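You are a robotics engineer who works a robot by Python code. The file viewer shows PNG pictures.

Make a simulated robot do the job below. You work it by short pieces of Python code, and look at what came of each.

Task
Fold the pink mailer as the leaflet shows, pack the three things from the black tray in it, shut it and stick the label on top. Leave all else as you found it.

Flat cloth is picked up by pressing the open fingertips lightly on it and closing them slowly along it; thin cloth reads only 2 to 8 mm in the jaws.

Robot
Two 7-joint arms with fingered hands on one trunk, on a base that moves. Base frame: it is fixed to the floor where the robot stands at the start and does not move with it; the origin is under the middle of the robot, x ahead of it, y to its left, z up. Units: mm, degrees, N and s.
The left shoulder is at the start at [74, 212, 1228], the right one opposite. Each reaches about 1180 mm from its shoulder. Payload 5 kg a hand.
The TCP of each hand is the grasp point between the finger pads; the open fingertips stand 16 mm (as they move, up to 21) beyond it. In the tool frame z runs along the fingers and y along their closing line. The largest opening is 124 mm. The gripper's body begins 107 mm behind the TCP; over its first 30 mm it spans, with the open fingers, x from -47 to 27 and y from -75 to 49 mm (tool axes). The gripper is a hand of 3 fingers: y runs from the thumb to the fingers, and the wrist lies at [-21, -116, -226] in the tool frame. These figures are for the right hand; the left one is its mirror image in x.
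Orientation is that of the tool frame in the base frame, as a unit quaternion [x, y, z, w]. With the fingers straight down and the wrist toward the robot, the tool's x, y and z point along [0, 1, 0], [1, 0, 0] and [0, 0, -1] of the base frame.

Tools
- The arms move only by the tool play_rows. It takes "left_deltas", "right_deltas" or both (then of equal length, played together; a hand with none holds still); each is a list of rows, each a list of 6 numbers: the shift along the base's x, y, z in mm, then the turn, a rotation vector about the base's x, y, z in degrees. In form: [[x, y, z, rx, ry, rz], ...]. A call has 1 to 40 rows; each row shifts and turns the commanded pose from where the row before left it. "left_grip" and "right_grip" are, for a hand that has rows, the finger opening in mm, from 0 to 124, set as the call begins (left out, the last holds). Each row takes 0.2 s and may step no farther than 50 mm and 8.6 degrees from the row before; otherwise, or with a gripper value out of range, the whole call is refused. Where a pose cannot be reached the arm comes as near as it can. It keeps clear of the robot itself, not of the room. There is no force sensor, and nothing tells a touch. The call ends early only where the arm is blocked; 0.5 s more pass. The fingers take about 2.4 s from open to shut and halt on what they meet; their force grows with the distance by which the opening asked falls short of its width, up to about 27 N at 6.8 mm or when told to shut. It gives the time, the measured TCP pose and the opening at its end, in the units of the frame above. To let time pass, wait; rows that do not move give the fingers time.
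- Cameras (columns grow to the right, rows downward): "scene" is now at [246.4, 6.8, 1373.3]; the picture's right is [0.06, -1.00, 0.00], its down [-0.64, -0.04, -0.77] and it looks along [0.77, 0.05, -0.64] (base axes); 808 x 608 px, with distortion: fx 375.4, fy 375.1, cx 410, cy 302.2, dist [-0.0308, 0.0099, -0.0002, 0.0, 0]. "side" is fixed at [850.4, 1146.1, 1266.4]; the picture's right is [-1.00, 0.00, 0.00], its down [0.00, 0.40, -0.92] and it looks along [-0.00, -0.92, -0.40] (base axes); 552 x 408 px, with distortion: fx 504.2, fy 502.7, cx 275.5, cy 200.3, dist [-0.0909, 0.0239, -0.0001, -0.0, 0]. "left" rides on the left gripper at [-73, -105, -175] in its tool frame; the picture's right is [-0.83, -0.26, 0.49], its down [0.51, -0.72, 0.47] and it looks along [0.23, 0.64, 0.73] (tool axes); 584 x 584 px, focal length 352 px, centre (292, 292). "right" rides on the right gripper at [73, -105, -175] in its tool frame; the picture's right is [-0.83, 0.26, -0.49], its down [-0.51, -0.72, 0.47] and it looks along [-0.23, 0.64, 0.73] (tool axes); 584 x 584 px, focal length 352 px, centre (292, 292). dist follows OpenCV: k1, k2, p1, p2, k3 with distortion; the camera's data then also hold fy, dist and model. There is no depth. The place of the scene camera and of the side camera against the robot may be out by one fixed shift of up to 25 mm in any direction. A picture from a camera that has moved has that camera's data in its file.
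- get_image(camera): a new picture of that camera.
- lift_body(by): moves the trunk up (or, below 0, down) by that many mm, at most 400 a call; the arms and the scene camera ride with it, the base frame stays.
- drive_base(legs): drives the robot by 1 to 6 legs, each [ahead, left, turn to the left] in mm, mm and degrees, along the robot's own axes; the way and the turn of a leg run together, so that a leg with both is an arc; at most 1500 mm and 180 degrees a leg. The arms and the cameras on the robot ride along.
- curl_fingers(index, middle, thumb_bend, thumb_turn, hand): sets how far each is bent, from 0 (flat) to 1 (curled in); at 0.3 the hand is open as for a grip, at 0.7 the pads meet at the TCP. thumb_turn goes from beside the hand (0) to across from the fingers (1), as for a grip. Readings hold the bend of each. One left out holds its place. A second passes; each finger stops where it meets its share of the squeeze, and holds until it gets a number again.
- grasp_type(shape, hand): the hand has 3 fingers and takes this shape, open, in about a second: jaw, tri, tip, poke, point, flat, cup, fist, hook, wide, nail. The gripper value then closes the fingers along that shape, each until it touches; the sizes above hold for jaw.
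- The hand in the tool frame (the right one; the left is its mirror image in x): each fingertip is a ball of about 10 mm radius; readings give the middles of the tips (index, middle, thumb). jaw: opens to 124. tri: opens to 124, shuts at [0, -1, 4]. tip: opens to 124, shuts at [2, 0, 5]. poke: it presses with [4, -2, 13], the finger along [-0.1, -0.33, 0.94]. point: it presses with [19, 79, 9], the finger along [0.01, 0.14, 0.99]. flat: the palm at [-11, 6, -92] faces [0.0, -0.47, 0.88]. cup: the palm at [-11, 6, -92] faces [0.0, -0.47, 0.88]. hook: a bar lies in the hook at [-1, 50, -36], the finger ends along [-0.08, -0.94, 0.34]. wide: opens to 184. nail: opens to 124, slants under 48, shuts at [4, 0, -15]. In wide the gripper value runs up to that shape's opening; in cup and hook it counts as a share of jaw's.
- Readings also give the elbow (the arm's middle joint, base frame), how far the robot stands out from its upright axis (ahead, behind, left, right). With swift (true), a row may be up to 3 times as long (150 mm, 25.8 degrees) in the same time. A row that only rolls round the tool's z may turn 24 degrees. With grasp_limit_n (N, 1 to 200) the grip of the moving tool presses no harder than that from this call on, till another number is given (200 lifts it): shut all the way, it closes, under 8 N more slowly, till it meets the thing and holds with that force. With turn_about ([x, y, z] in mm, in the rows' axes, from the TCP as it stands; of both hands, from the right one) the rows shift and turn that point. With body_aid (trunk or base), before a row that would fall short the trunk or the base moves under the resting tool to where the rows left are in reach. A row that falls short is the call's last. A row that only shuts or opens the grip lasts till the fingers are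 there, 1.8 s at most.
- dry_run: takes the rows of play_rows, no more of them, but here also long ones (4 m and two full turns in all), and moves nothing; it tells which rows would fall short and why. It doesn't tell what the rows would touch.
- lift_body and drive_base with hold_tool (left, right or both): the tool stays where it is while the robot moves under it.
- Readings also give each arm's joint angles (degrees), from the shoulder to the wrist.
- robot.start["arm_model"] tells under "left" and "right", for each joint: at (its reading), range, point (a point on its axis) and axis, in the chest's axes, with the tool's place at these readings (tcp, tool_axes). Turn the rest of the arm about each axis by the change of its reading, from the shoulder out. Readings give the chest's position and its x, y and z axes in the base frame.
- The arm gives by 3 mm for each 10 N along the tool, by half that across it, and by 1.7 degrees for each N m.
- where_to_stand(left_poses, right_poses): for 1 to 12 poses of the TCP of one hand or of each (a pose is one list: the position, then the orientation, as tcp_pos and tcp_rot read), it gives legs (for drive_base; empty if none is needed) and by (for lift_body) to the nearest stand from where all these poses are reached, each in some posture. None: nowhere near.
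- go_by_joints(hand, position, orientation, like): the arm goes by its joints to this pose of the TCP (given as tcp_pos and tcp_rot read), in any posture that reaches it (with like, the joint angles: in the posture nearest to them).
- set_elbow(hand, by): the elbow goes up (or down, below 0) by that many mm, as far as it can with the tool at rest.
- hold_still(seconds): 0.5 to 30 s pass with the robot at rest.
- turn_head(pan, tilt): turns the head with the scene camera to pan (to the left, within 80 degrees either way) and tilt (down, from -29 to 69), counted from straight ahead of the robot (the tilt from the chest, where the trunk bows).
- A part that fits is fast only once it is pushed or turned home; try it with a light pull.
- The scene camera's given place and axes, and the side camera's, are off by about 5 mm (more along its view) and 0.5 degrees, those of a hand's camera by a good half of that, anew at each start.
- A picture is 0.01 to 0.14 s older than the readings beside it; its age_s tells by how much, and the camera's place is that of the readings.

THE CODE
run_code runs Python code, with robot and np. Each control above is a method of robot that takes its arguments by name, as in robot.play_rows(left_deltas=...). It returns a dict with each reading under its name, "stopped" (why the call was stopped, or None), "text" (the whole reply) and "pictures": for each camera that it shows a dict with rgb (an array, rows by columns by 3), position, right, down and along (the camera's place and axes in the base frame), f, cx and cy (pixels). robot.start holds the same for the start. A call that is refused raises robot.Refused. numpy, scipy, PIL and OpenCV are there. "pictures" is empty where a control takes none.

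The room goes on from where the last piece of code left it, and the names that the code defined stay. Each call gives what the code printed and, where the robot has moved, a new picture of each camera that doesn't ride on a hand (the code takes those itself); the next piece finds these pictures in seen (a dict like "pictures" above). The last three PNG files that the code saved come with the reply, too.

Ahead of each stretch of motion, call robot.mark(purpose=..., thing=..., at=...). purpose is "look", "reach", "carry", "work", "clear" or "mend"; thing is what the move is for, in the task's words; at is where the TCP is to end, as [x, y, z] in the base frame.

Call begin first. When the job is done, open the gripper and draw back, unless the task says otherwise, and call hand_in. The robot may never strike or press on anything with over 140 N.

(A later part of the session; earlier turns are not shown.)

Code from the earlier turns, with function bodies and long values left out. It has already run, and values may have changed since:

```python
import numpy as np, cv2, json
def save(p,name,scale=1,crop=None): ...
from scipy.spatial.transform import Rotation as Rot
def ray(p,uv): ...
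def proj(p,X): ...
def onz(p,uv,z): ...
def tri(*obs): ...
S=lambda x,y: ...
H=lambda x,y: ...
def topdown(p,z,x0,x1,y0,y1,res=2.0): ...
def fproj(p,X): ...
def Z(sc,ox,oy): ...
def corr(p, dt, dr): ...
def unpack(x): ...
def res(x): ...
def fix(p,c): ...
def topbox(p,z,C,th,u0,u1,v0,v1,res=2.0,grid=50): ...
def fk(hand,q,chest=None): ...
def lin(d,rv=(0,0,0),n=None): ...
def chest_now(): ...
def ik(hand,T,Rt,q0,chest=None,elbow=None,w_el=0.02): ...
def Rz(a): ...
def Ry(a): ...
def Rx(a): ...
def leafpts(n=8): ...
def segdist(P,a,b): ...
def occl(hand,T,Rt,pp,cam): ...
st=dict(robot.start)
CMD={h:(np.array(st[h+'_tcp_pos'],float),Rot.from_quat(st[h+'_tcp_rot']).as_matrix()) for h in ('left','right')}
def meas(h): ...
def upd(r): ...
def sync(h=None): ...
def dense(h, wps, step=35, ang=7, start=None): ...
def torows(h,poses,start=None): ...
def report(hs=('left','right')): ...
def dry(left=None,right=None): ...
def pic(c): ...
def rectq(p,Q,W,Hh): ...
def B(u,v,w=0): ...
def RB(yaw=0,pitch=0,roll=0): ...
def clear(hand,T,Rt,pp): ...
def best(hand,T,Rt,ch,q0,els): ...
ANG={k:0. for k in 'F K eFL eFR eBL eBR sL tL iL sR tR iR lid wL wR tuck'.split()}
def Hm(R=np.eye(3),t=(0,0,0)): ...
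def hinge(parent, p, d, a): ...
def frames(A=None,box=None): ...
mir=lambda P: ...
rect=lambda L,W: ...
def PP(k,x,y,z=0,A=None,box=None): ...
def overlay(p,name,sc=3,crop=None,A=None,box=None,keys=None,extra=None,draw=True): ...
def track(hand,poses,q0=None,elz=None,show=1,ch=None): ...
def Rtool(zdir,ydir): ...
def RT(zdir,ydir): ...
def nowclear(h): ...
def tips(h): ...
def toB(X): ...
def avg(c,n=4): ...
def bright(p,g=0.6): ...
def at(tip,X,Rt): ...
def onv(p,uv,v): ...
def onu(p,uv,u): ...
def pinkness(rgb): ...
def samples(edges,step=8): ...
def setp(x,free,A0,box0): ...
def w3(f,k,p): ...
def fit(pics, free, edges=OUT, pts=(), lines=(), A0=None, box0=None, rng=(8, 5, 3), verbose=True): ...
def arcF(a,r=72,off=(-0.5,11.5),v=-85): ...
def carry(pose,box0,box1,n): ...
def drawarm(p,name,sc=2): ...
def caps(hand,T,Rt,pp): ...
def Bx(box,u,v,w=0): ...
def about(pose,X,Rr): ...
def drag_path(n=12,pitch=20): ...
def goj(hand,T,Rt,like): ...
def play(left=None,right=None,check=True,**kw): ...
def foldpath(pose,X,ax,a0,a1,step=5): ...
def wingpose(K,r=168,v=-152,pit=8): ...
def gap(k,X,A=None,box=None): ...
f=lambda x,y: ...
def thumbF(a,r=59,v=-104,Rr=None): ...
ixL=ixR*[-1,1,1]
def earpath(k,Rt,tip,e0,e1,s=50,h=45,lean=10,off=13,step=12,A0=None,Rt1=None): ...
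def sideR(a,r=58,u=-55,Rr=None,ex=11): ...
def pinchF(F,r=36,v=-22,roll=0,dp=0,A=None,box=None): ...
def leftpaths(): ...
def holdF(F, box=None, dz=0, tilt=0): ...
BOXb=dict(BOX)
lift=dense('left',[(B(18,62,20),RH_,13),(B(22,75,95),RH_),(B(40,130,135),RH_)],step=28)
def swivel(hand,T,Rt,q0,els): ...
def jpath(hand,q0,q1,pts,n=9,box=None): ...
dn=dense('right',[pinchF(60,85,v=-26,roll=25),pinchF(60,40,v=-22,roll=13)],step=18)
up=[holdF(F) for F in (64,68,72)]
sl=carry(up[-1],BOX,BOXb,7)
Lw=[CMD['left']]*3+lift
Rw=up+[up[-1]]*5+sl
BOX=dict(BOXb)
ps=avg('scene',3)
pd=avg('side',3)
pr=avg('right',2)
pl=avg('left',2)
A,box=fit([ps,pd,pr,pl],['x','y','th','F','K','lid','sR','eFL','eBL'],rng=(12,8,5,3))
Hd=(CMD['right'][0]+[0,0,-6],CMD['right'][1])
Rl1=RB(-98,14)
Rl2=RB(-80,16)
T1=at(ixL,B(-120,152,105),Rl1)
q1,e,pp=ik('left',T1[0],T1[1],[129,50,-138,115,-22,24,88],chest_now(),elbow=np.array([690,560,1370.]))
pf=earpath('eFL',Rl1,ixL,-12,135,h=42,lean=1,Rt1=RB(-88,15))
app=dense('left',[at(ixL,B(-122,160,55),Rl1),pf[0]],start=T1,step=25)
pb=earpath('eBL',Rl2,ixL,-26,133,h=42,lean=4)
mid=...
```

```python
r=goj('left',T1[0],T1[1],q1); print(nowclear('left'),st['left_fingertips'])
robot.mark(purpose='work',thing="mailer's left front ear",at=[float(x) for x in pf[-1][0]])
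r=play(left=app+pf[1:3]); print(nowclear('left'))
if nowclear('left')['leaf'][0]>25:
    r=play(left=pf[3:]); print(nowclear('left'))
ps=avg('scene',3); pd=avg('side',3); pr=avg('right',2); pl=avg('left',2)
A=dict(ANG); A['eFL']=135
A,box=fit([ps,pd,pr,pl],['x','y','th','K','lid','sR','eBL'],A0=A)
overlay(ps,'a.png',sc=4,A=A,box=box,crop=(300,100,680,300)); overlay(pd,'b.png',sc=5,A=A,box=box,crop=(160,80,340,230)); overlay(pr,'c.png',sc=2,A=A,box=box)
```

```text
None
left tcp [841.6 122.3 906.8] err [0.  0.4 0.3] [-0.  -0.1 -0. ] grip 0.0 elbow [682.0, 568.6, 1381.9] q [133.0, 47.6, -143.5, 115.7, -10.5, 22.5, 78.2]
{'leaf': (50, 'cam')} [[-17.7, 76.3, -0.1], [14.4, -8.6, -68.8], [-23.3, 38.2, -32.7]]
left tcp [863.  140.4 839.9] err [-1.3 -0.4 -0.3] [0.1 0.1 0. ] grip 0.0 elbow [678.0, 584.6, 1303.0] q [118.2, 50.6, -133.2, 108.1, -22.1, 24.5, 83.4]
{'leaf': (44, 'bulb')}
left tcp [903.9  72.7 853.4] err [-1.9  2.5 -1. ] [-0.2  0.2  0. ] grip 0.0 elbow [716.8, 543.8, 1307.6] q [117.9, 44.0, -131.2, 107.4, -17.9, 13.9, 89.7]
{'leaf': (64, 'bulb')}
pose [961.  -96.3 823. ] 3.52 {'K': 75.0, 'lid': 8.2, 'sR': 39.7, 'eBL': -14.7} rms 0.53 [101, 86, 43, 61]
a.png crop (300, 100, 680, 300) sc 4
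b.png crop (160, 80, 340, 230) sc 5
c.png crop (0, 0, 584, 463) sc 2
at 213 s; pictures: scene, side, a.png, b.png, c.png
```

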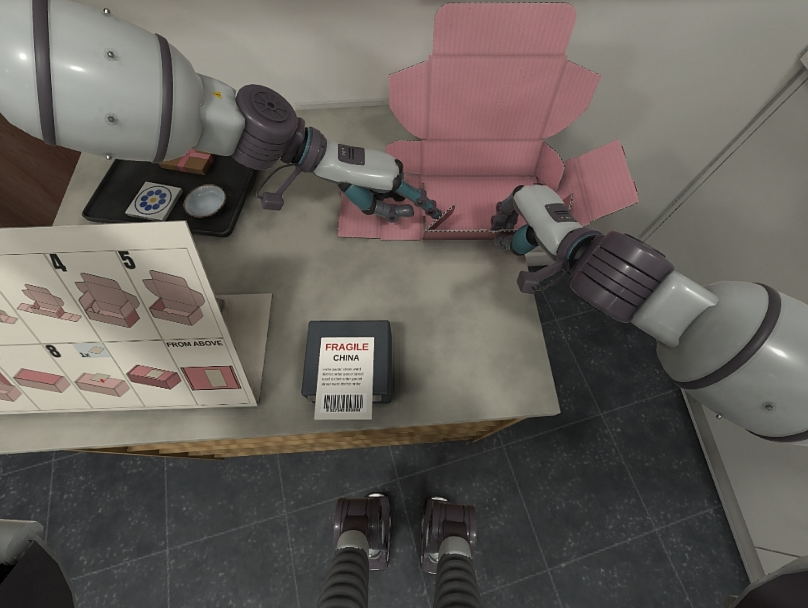

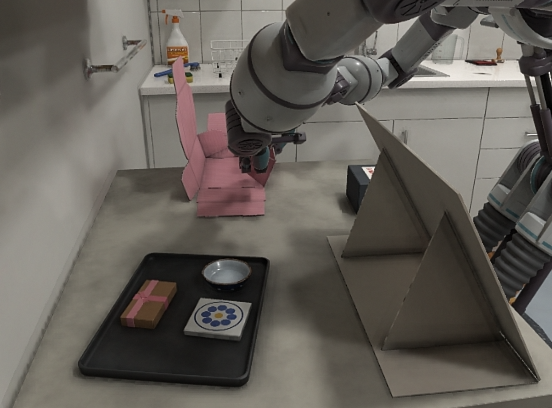

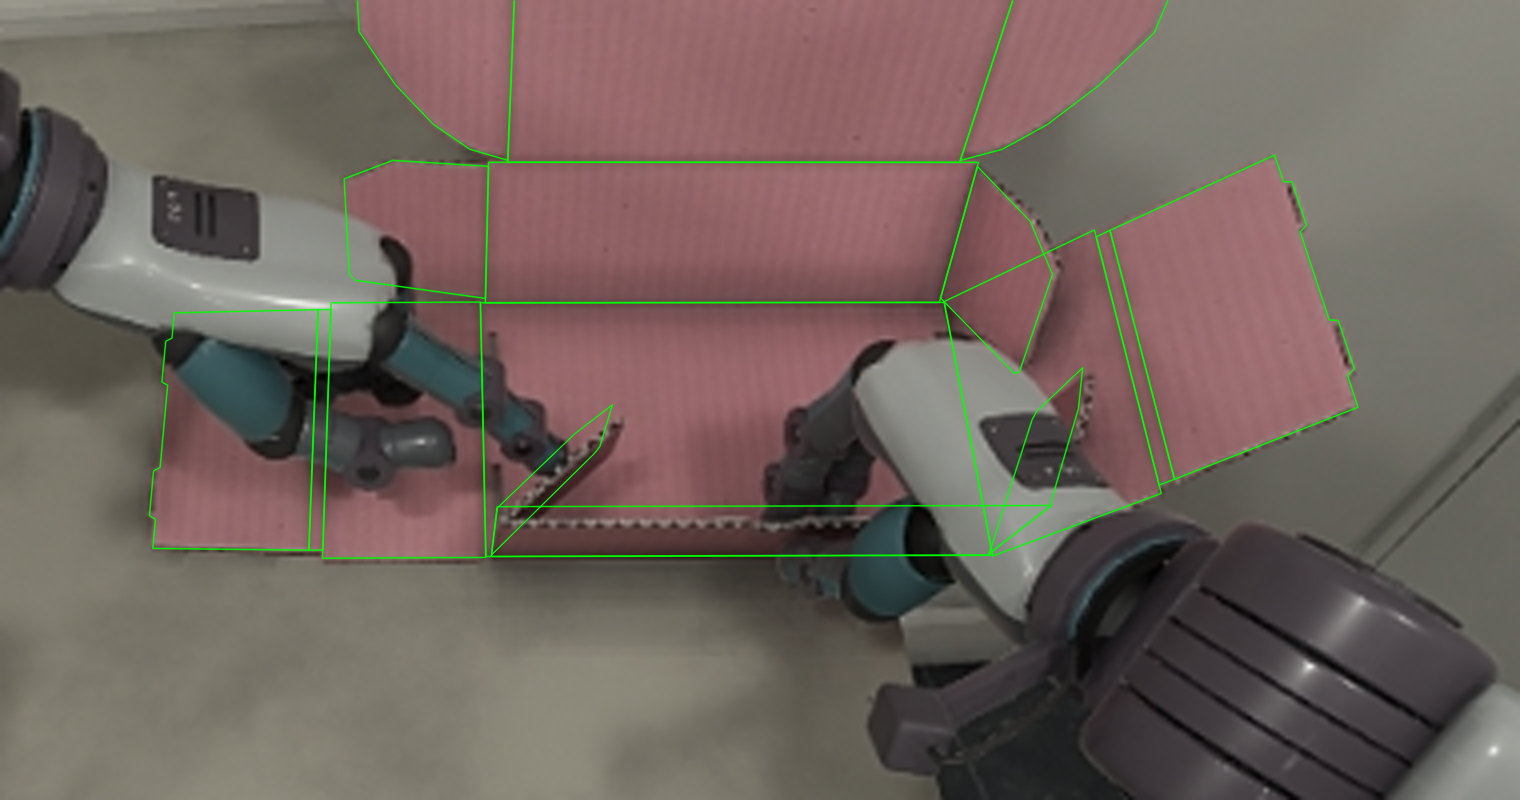

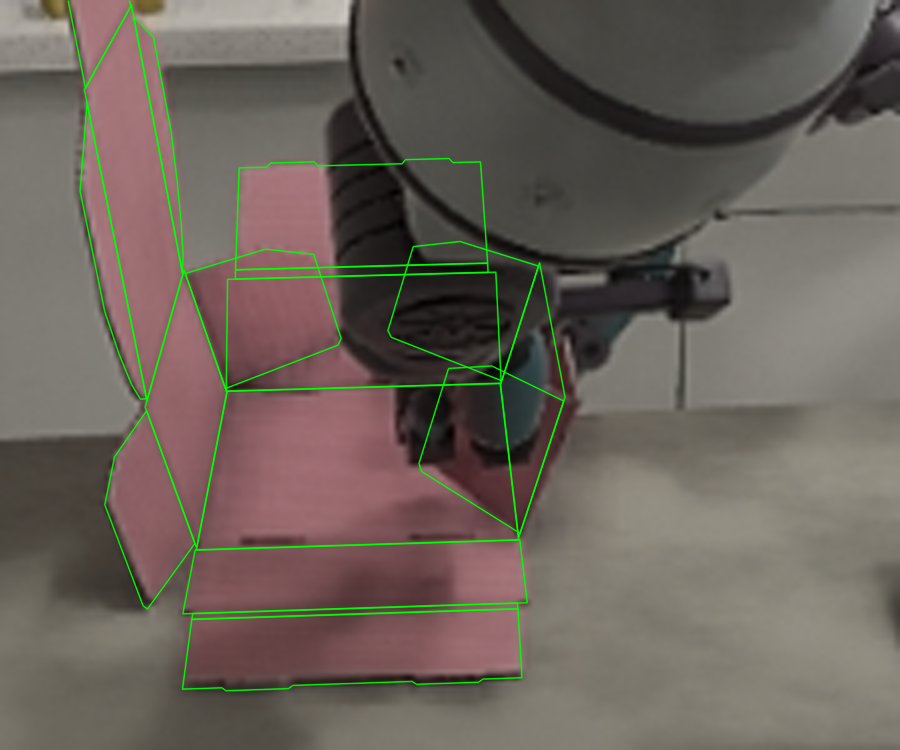

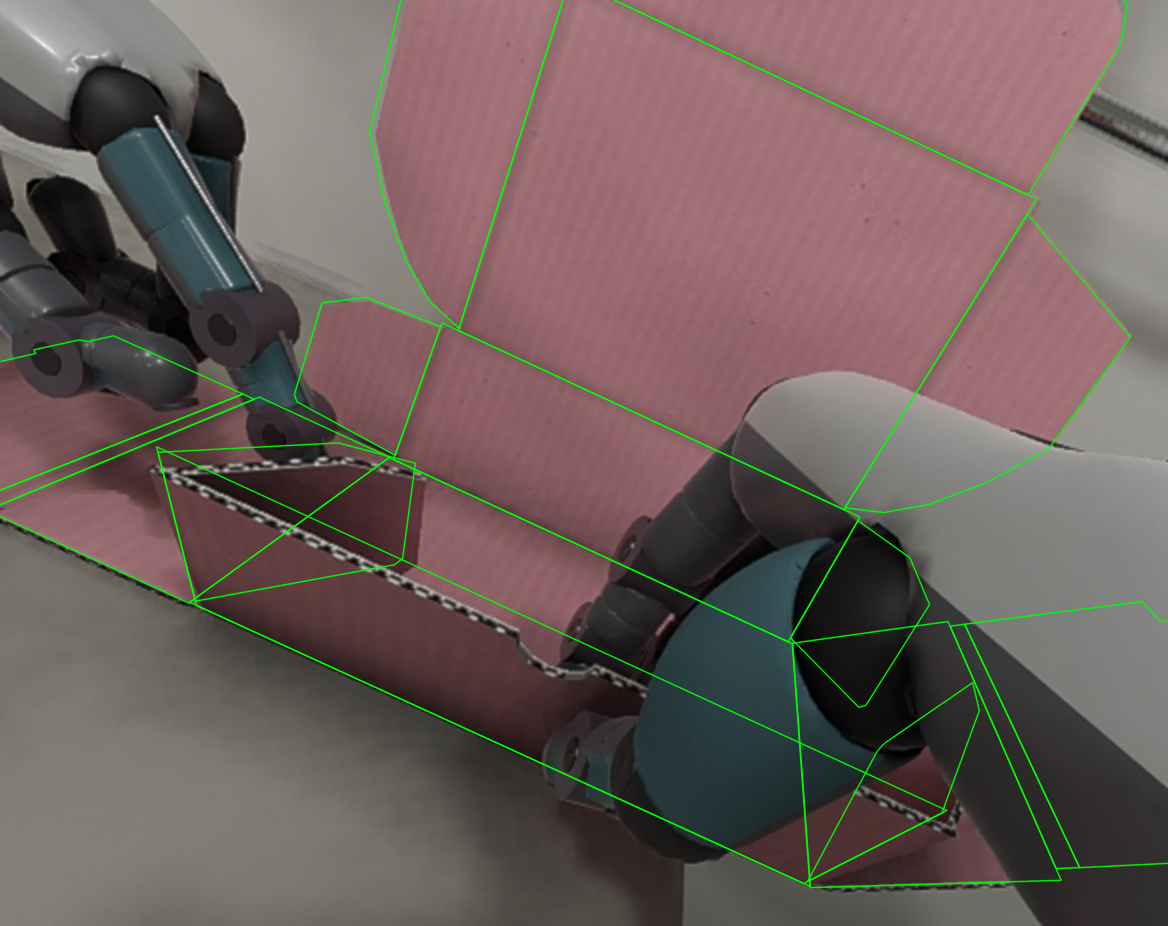

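```python
report(); print(st['right_fingertips'], st['right_bend'])
BOX=dict(box); 
print([toB(t).round(1) for t in tips('right')],[toB(t).round(1) for t in tips('left')])
for F in (64,66,68,72):
    A=dict(ANG);A['F']=F; print(F,gap('F',tips('right'),A).round(1).tolist())
```

```text
left tcp [903.9  72.7 853.4] err [-1.9  2.5 -1. ] [-0.2  0.2  0. ] grip 0.0 elbow [716.8, 543.8, 1307.6] q [117.9, 44.0, -131.2, 107.4, -17.9, 13.9, 89.7]
right tcp [ 871.4 -123.6  859.7] err [1.3 1.9 5.1] [ 0.2 -0.6  0.1] grip 3.4 elbow [443.2, -575.1, 1018.5] q [34.2, 56.2, -43.0, 132.3, 6.7, -51.8, 66.5]
[[9.1, 9.3, 4.1], [-15.9, 9.6, 3.8], [1.2, -8.3, 1.6]] [0.71, 0.7, 0.7, 1.0]
[array([-82.2, -11.4,  37.8]), array([-78.8, -35.6,  32.8]), array([-98.6, -20.6,  32.8])] [array([-58.3,  92.7,  51.9]), array([-34.2, 199.7,  94.5]), array([-67.2, 142.1,  72. ])]
64 [[36.3, 11.4, 11.9], [30.3, 35.6, 12.8], [39.0, 20.6, -5.0]]
66 [[36.7, 11.4, 10.6], [30.7, 35.6, 11.7], [38.8, 20.6, -6.4]]
68 [[37.0, 11.4, 9.3], [31.1, 35.6, 10.6], [38.5, 20.6, -7.7]]
72 [[37.6, 11.4, 6.7], [31.8, 35.6, 8.4], [37.9, 20.6, -10.4]]
at 213 s; pictures: none, as the robot has not moved
```

```python
def rotF(pose,da,dz=0):
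    p=about(pose,B(-77,0,-1.4),Rot.from_rotvec(Rz(BOX['th'])[:,1]*np.radians(da)).as_matrix()); return (p[0]+[0,0,dz],p[1])
ANG.update(F=66,eFL=70,eBL=-15)
Rl2=RB(-78,16)
pb=earpath('eBL',Rl2,ixL,-26,133,h=42,lean=4)
mid=dense('left',[at(ixL,B(-44,120,56),RB(-85,15)),at(ixL,B(-35,162,57),RB(-84,15)),at(ixL,B(5,194,55),RB(-82,16)),at(ixL,B(80,211,46),Rl2),at(ixL,B(120,205,42),Rl2),at(ixL,B(132,182,38),Rl2),pb[0]],step=32)
Rw=[CMD['right']]*3+[rotF(CMD['right'],a,dz=-1.5*a/17) for a in (3,6,9,12,15,17)]
robot.mark(purpose='reach',thing="mailer's left back ear",at=[float(x) for x in pb[0][0]])
r=play(left=mid,right=Rw); print(nowclear('left'))
ps=avg('scene',3); pd=avg('side',3); pr=avg('right',2); pl=avg('left',2)
A=dict(ANG); A['F']=83
A,box=fit([ps,pd,pr,pl],['x','y','th','K','lid','sR','eBL'],A0=A)
overlay(ps,'a.png',sc=4,A=A,box=box,crop=(300,100,680,300)); overlay(pd,'b.png',sc=5,A=A,box=box,crop=(160,80,340,230)); overlay(pr,'c.png',sc=2,A=A,box=box)
```

```text
left tcp [1065.1  146.3  831.9] err [-3.7  1.   1.2] [-0.2  0.3 -0.3] grip 0.0 elbow [731.2, 523.1, 1257.7] q [109.5, 41.0, -122.3, 80.9, -12.7, 29.3, 85.6]
right tcp [ 881.5 -124.1  862.6] err [1.1 0.7 6.4] [ 0.3 -0.5  0. ] grip 3.7 elbow [506.9, -567.6, 1029.8] q [46.7, 54.4, -45.7, 127.7, 32.2, -63.8, 58.6]
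{'leaf': (106, 'upper')}
pose [961.9 -96.1 823. ] 3.6 {'K': 75.1, 'lid': 8.0, 'sR': 30.1, 'eBL': -6.7} rms 0.59 [101, 43, 29, 55]
a.png crop (300, 100, 680, 300) sc 4
b.png crop (160, 80, 340, 230) sc 5
c.png crop (0, 0, 584, 510) sc 2
at 216 s; pictures: scene, side, a.png, b.png, c.png
```

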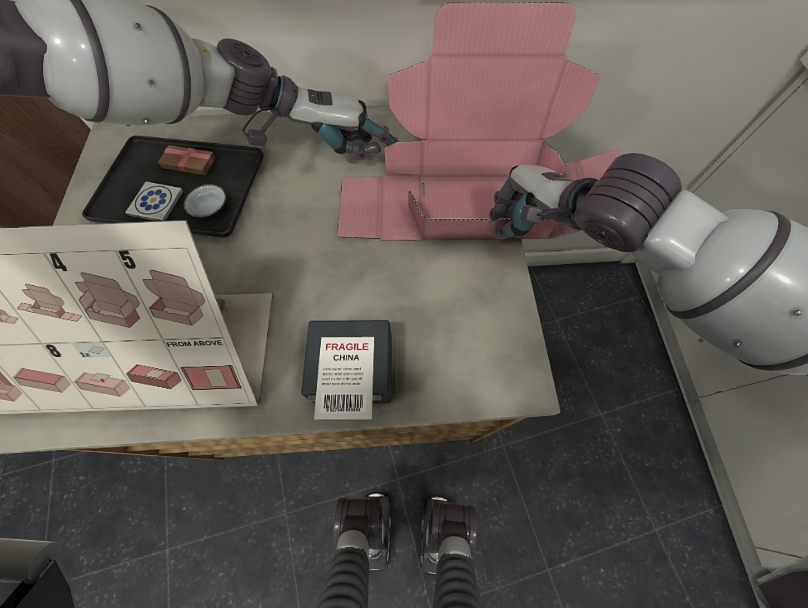

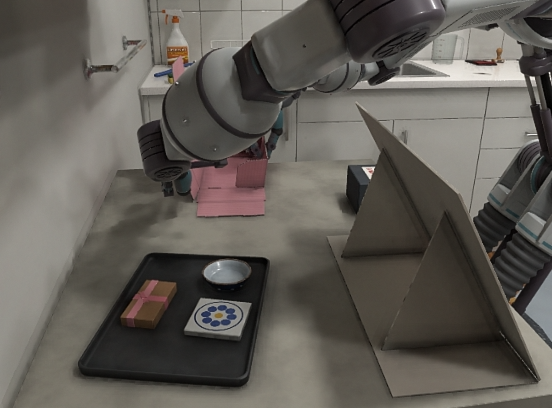

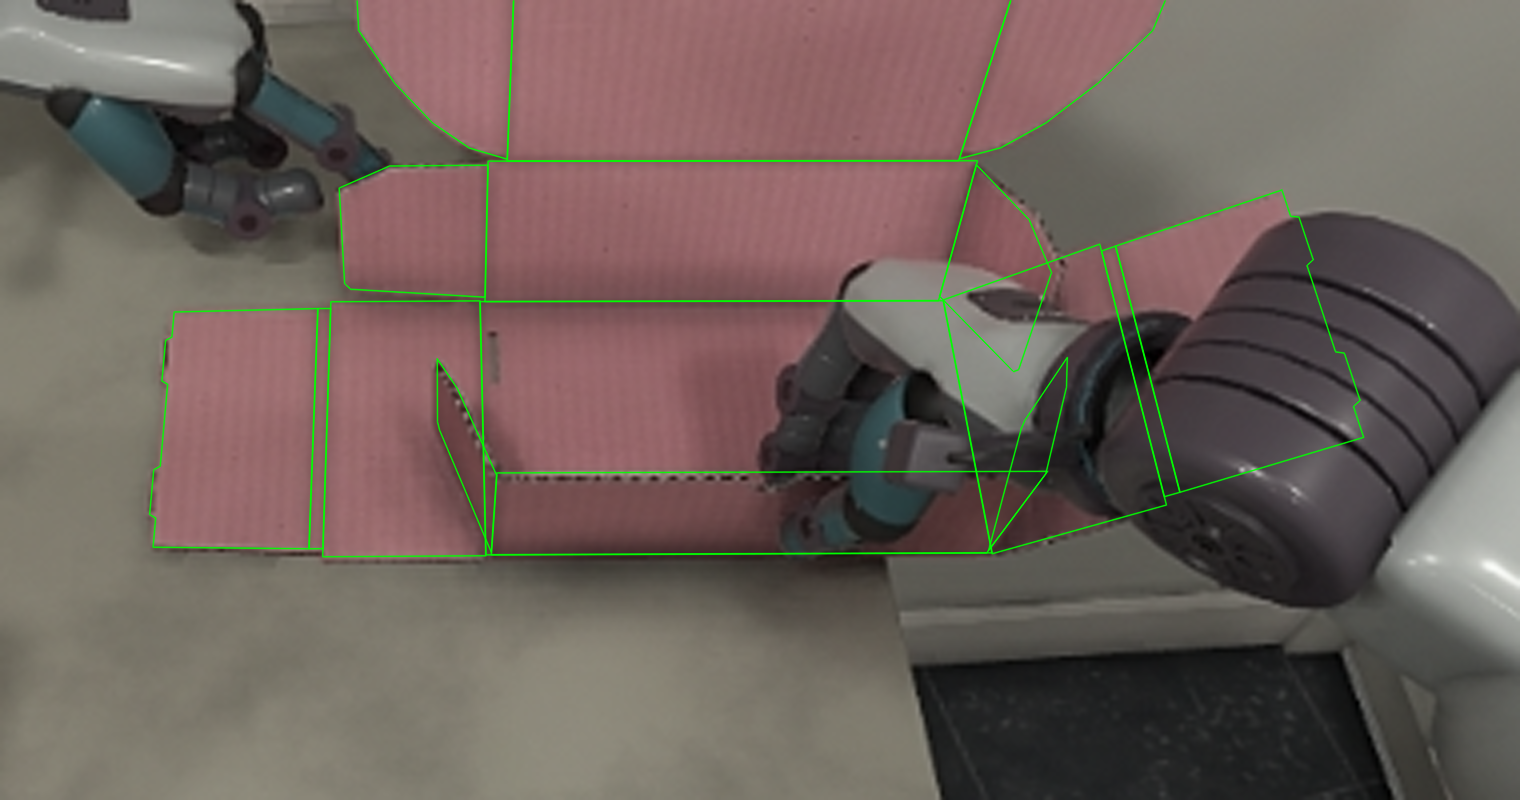

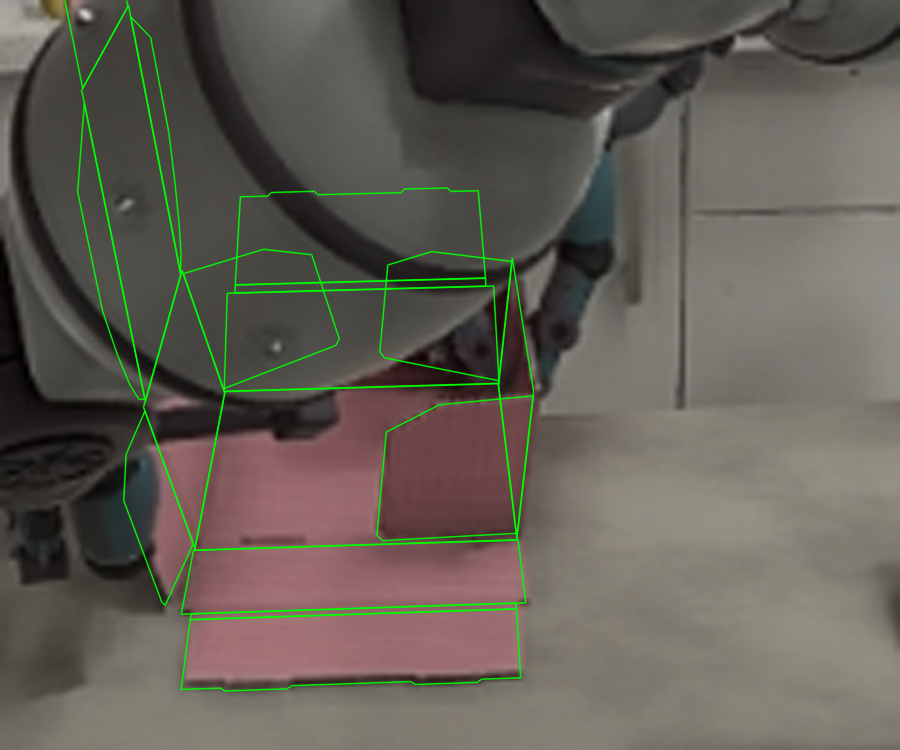

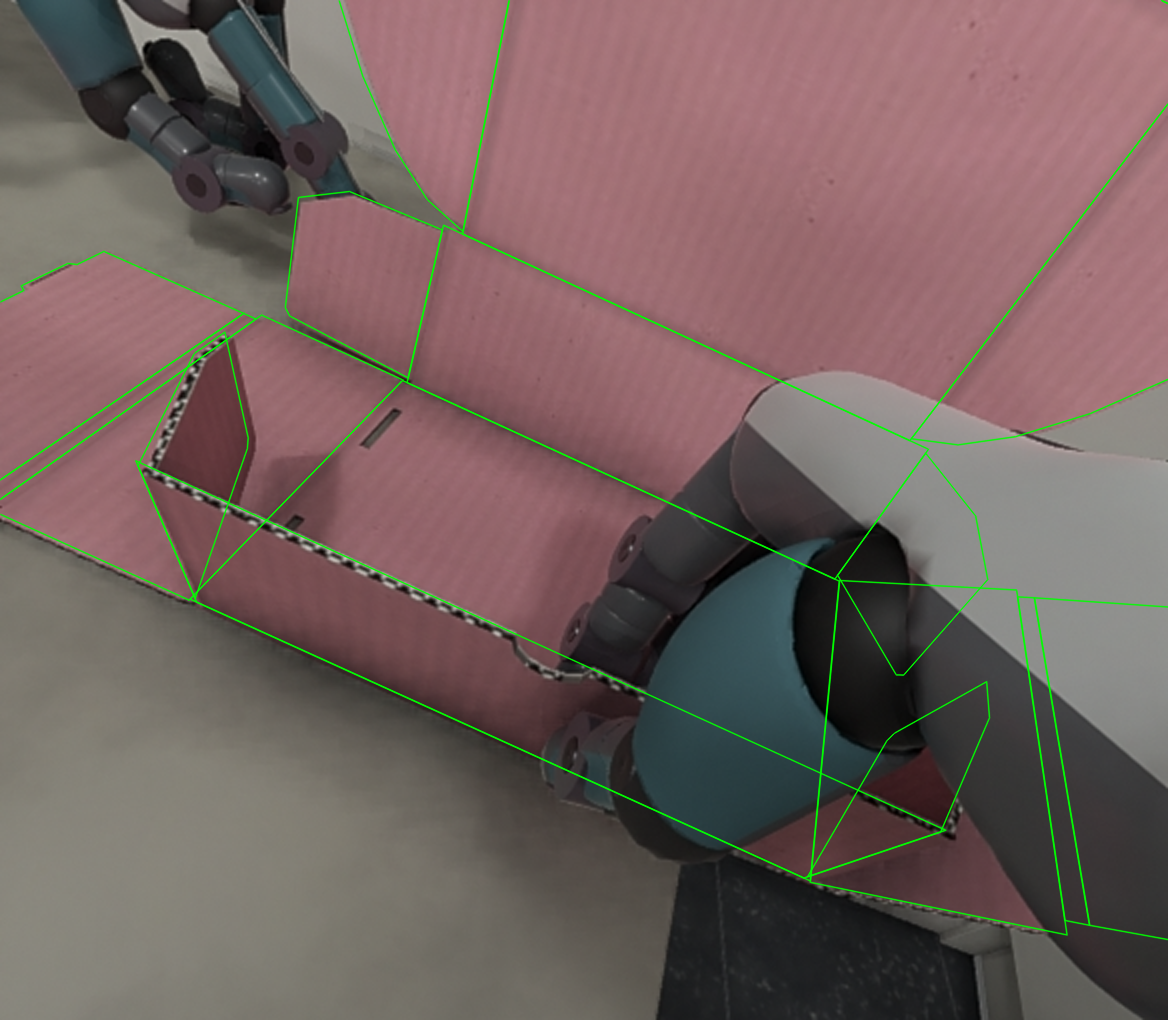

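```python
BOX=dict(box); ANG.update(F=83,sR=30,eFR=74)
pb=earpath('eBL',Rl2,ixL,-26,133,h=42,lean=4)
robot.mark(purpose='work',thing="mailer's left back ear",at=[float(x) for x in pb[-1][0]])
r=play(left=pb[1:]); print(nowclear('left')); report(['right'])
ps=avg('scene',3); pd=avg('side',3); pr=avg('right',2); pl=avg('left',2)
A=dict(ANG); A['eBL']=133
A,box=fit([ps,pd,pr,pl],['x','y','th','K','lid','sR'],A0=A)
overlay(ps,'a.png',sc=4,A=A,box=box,crop=(300,100,680,300)); overlay(pl,'b.png',sc=2,A=A,box=box); overlay(pr,'c.png',sc=2,A=A,box=box)
```

```text
left tcp [998.8  79.1 854.6] err [-2.1  1.7  1.4] [-0.1 -0.1 -0.1] grip 0.0 elbow [732.8, 522.3, 1290.2] q [114.9, 40.9, -126.7, 95.6, -14.1, 16.7, 90.9]
{'leaf': (104, 'bulb')}
right tcp [ 881.8 -124.   862.8] err [1.4 0.8 6.6] [ 0.3 -0.5  0. ] grip 2.9 elbow [506.9, -567.6, 1029.8] q [46.7, 54.4, -45.7, 127.7, 32.3, -63.9, 58.6]
pose [962.  -95.9 823. ] 3.5 {'K': 77.8, 'lid': 8.0, 'sR': 29.7} rms 0.58 [89, 60, 15, 79]
a.png crop (300, 100, 680, 300) sc 4
b.png crop (0, 0, 584, 584) sc 2
c.png crop (0, 0, 584, 513) sc 2
at 220 s; pictures: scene, side, a.png, b.png, c.png
```

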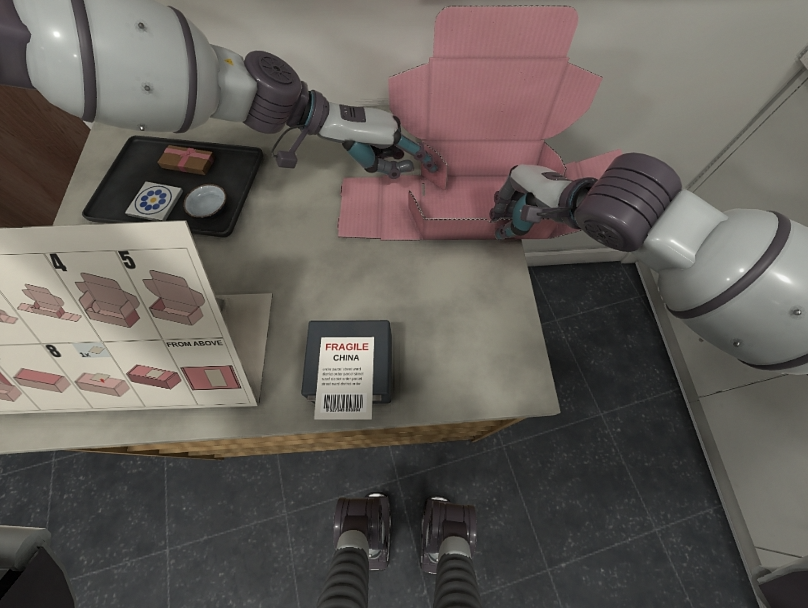

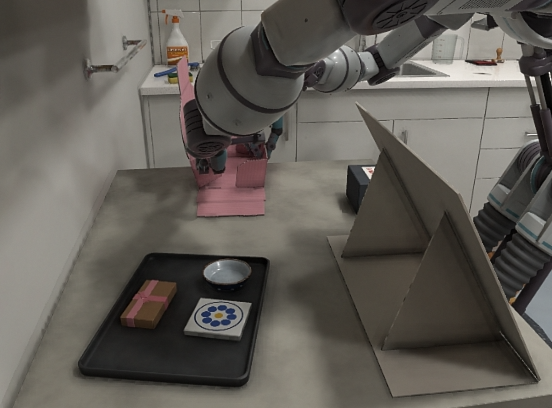

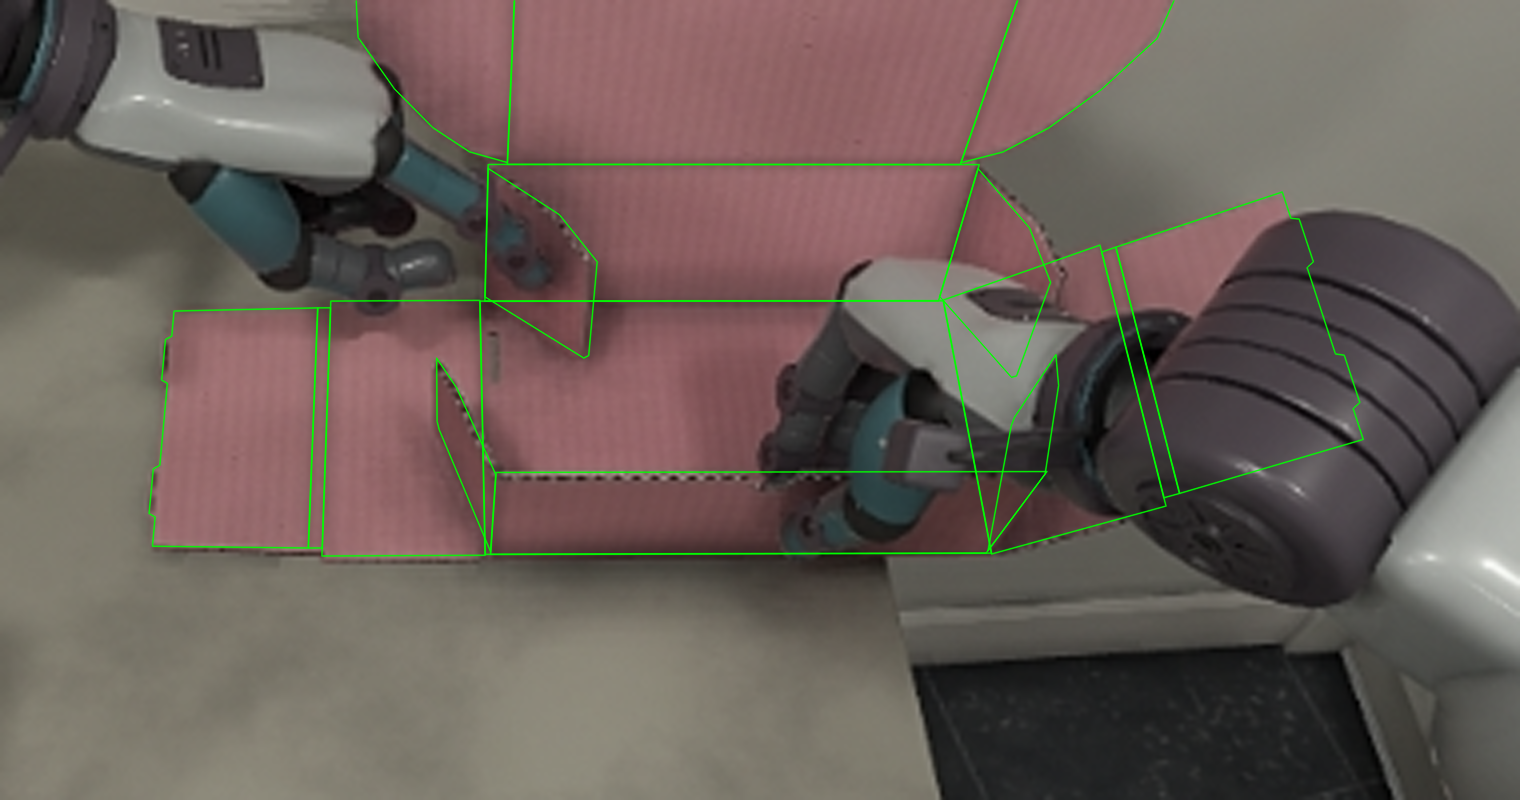

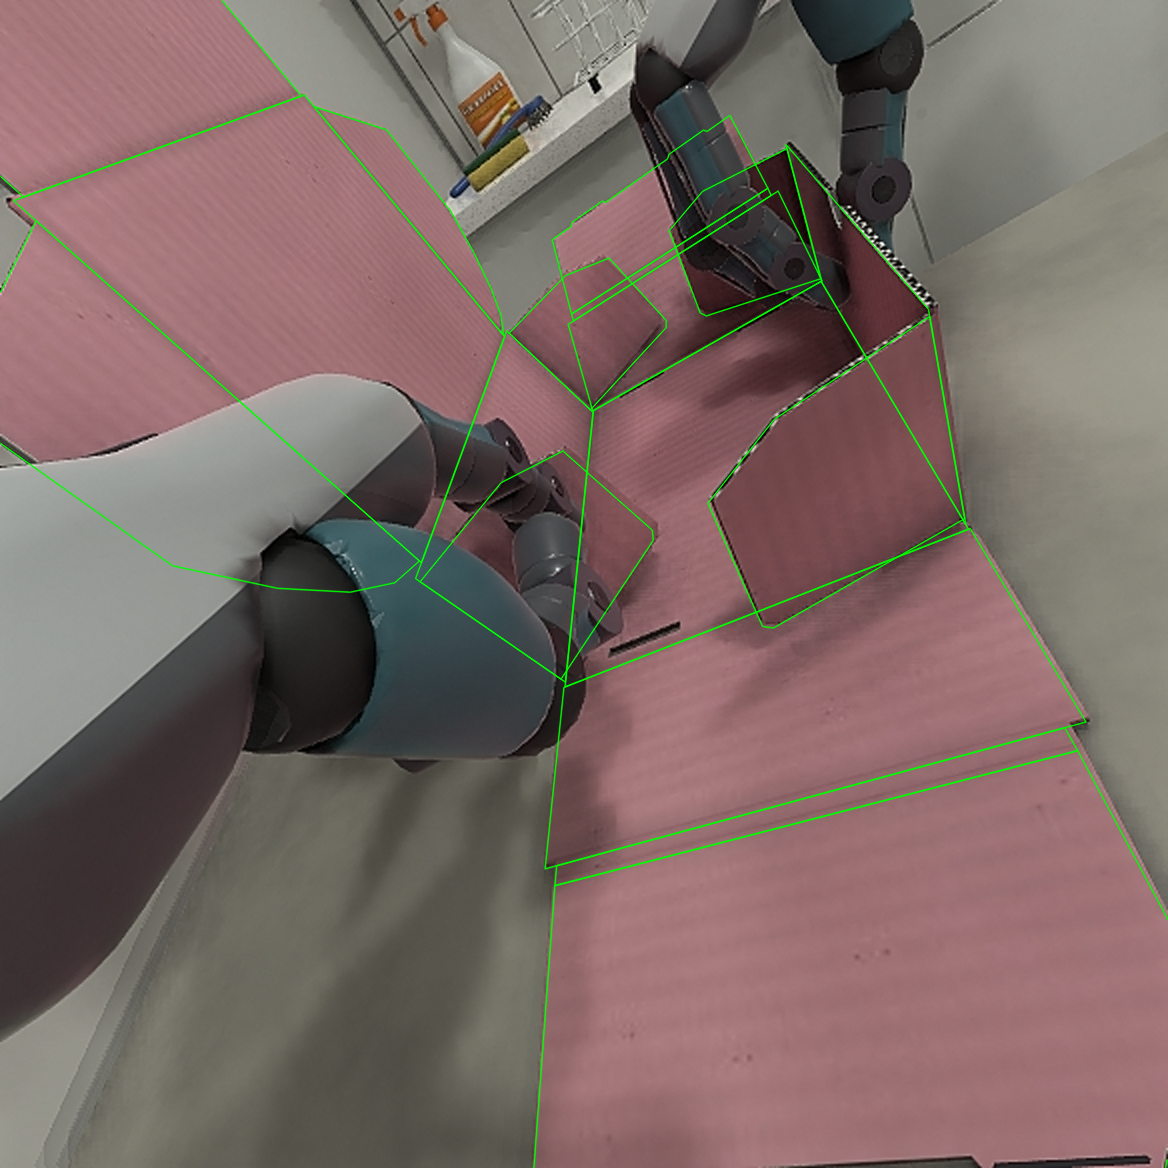

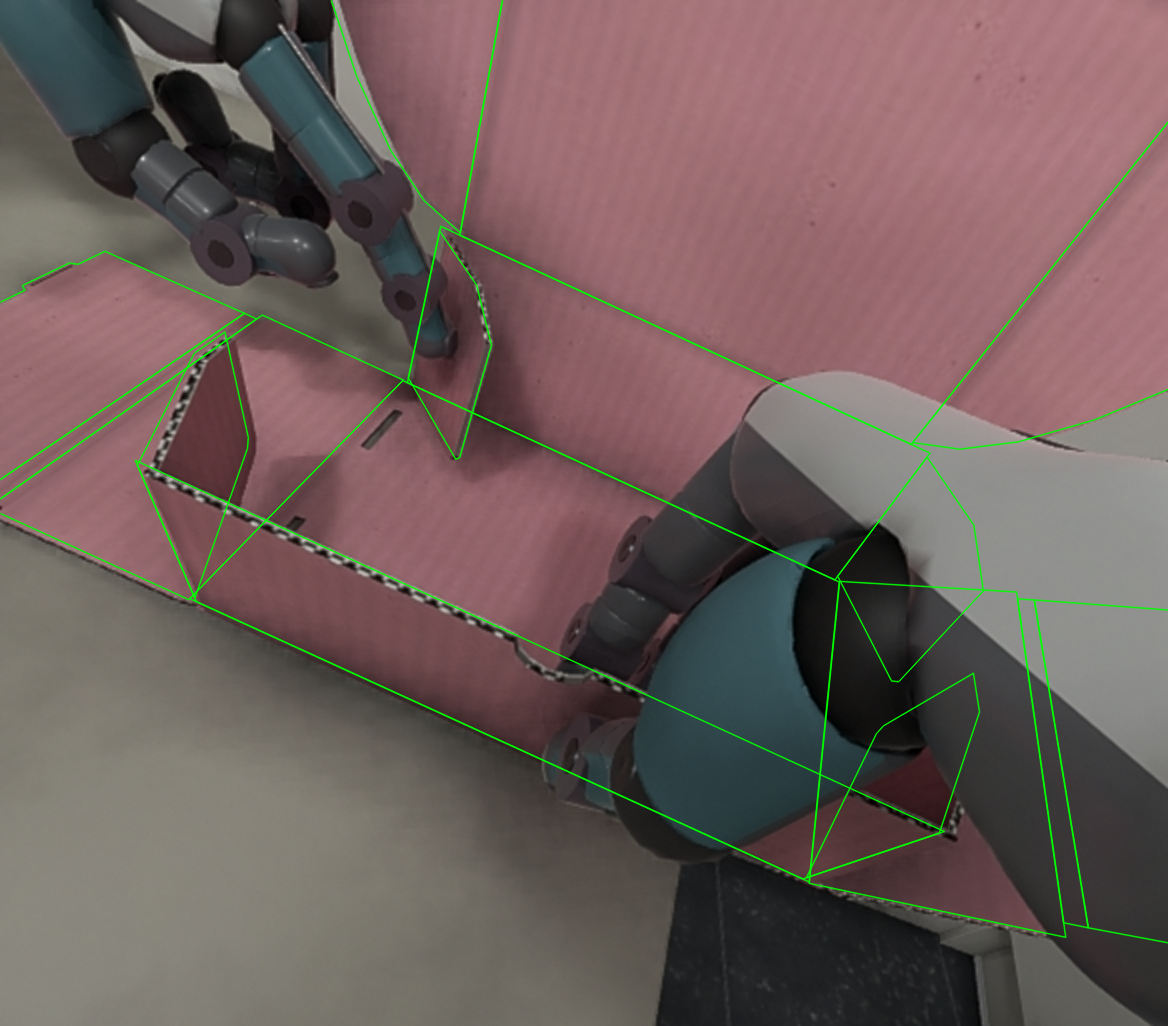

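```python
BOX=dict(box); ANG.update(K=77,eBL=70)
Rsh=RB(-90,10)
ft=np.array([3.5,131,-24.])
S0=at(ft,B(-38,290,95),Rsh)
w=dense('left',[at(ixL,B(38,122,55),Rl2),at(ixL,B(30,175,62),RB(-80,15)),S0],step=35)
o=track('left',w,show=3)
sh=dense('left',[at(ft,B(-38,292,14),Rsh),at(ft,B(-38,245,12),Rsh),at(ft,B(-38,200,42),Rsh),at(ft,B(-38,128,62),Rsh)],start=S0)
o=track('left',sh,q0=o[-1][0],show=2)
```

```text
0 [990. 107. 854.] [ 116.   44. -128.   97.  -14.   18.   89.] 0.0 [ 717.  544. 1295.] {'leaf': (95, 'bulb')}
3 [967. 186. 864.] [ 120.   50. -132.   98.  -15.   26.   85.] 0.0 [ 678.  584. 1315.] {'leaf': (88, 'bulb')}
6 [924. 264. 868.] [ 126.   57. -139.  100.  -18.   34.   81.] 0.0 [ 633.  619. 1335.] {'leaf': (74, 'bulb')}
8 [895. 316. 872.] [ 130.   60. -144.  101.  -21.   39.   79.] 0.0 [ 602.  638. 1347.] {'leaf': (65, 'bulb')}
0 [895. 316. 845.] [ 127.   60. -143.   99.  -19.   38.   76.] 0.0 [ 611.  634. 1332.] {'leaf': (53, 'bulb')}
2 [895. 318. 791.] [ 119.   58. -140.   95.  -16.   37.   70.] 0.0 [ 628.  624. 1301.] {'leaf': (35, 'bulb')}
4 [898. 271. 789.] [ 118.   55. -139.   97.  -17.   32.   73.] 0.0 [ 649.  609. 1297.] {'leaf': (40, 'bulb')}
6 [901. 226. 819.] [ 120.   53. -138.  101.  -20.   29.   80.] 0.0 [ 662.  598. 1313.] {'leaf': (54, 'bulb')}
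8 [904. 178. 832.] [ 121.   49. -137.  103.  -21.   25.   85.] 0.0 [ 683.  579. 1319.] {'leaf': (66, 'bulb')}
9 [905. 154. 839.] [ 121.   47. -136.  104.  -22.   24.   88.] 0.0 [ 694.  567. 1323.] {'leaf': (72, 'bulb')}
at 220 s; pictures: none, as the robot has not moved
```

```python
Rsh=RB(-96,10)
S0=at(ft,B(-25,290,95),Rsh)
w=dense('left',[at(ixL,B(38,122,55),Rl2),at(ixL,B(30,175,62),RB(-80,15)),S0],step=35)
Rw=[rotF(CMD['right'],-a,dz=6.3*a/7) for a in (1.5,3,4.5,6,7)]
robot.mark(purpose='reach',thing="mailer's left side wall",at=[float(x) for x in S0[0]])
r=play(left=w,right=[CMD['right']]*3+Rw); print(nowclear('left'))
r=upd(robot.grasp_type(shape='flat',hand='left')); print(st['left_fingertips'],st['left_bend']); report()
ps=avg('scene',3); pd=avg('side',3); pr=avg('right',2); pl=avg('left',2)
A=dict(ANG); A['F']=76
A,box=fit([ps,pd,pr,pl],['x','y','th','K','lid','sR'],A0=A)
overlay(ps,'a.png',sc=3,A=A,box=box,crop=(150,60,680,300)); overlay(pl,'b.png',sc=2,A=A,box=box,crop=(0,0,584,584)); overlay(pr,'c.png',sc=2,A=A,box=box)
```

```text
left tcp [921.2 316.8 873.2] err [-0.1 -0.1  1.6] [-0.1  0.3  0.3] grip 0.0 elbow [604.1, 638.9, 1294.1] q [117.3, 62.2, -124.0, 94.9, -33.0, 49.5, 84.8]
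right tcp [ 877.2 -126.9  862.3] err [ 1.  -1.8  0.9] [ 0.1 -0.1  0.1] grip 2.7 elbow [480.7, -575.3, 1031.2] q [42.9, 56.1, -45.2, 130.5, 23.1, -59.2, 61.8]
{'leaf': (66, 'bulb')}
[[-15.8, 114.1, -25.2], [14.5, 121.6, -13.6], [-51.0, 68.7, -59.1]] [0.04, 0.05, 0.34, 0.22]
left tcp [920.9 317.  873.1] err [-0.4  0.1  1.5] [-0.1  0.1 -0. ] grip 119.1 elbow [604.1, 638.9, 1294.1] q [117.3, 62.1, -124.0, 94.8, -33.1, 49.7, 84.7]
right tcp [ 877.2 -126.9  862.3] err [ 1.  -1.8  0.9] [ 0.1 -0.1  0.1] grip 2.7 elbow [480.7, -575.3, 1031.2] q [42.9, 56.1, -45.2, 130.5, 23.1, -59.2, 61.7]
pose [961.3 -98.1 823. ] 4.11 {'K': 78.2, 'lid': 6.4, 'sR': 30.4} rms 0.65 [96, 47, 31, 99]
a.png crop (150, 60, 680, 300) sc 3
b.png crop (0, 0, 584, 584) sc 2
c.png crop (0, 0, 584, 491) sc 2
at 223 s; pictures: scene, side, a.png, b.png, c.png
```

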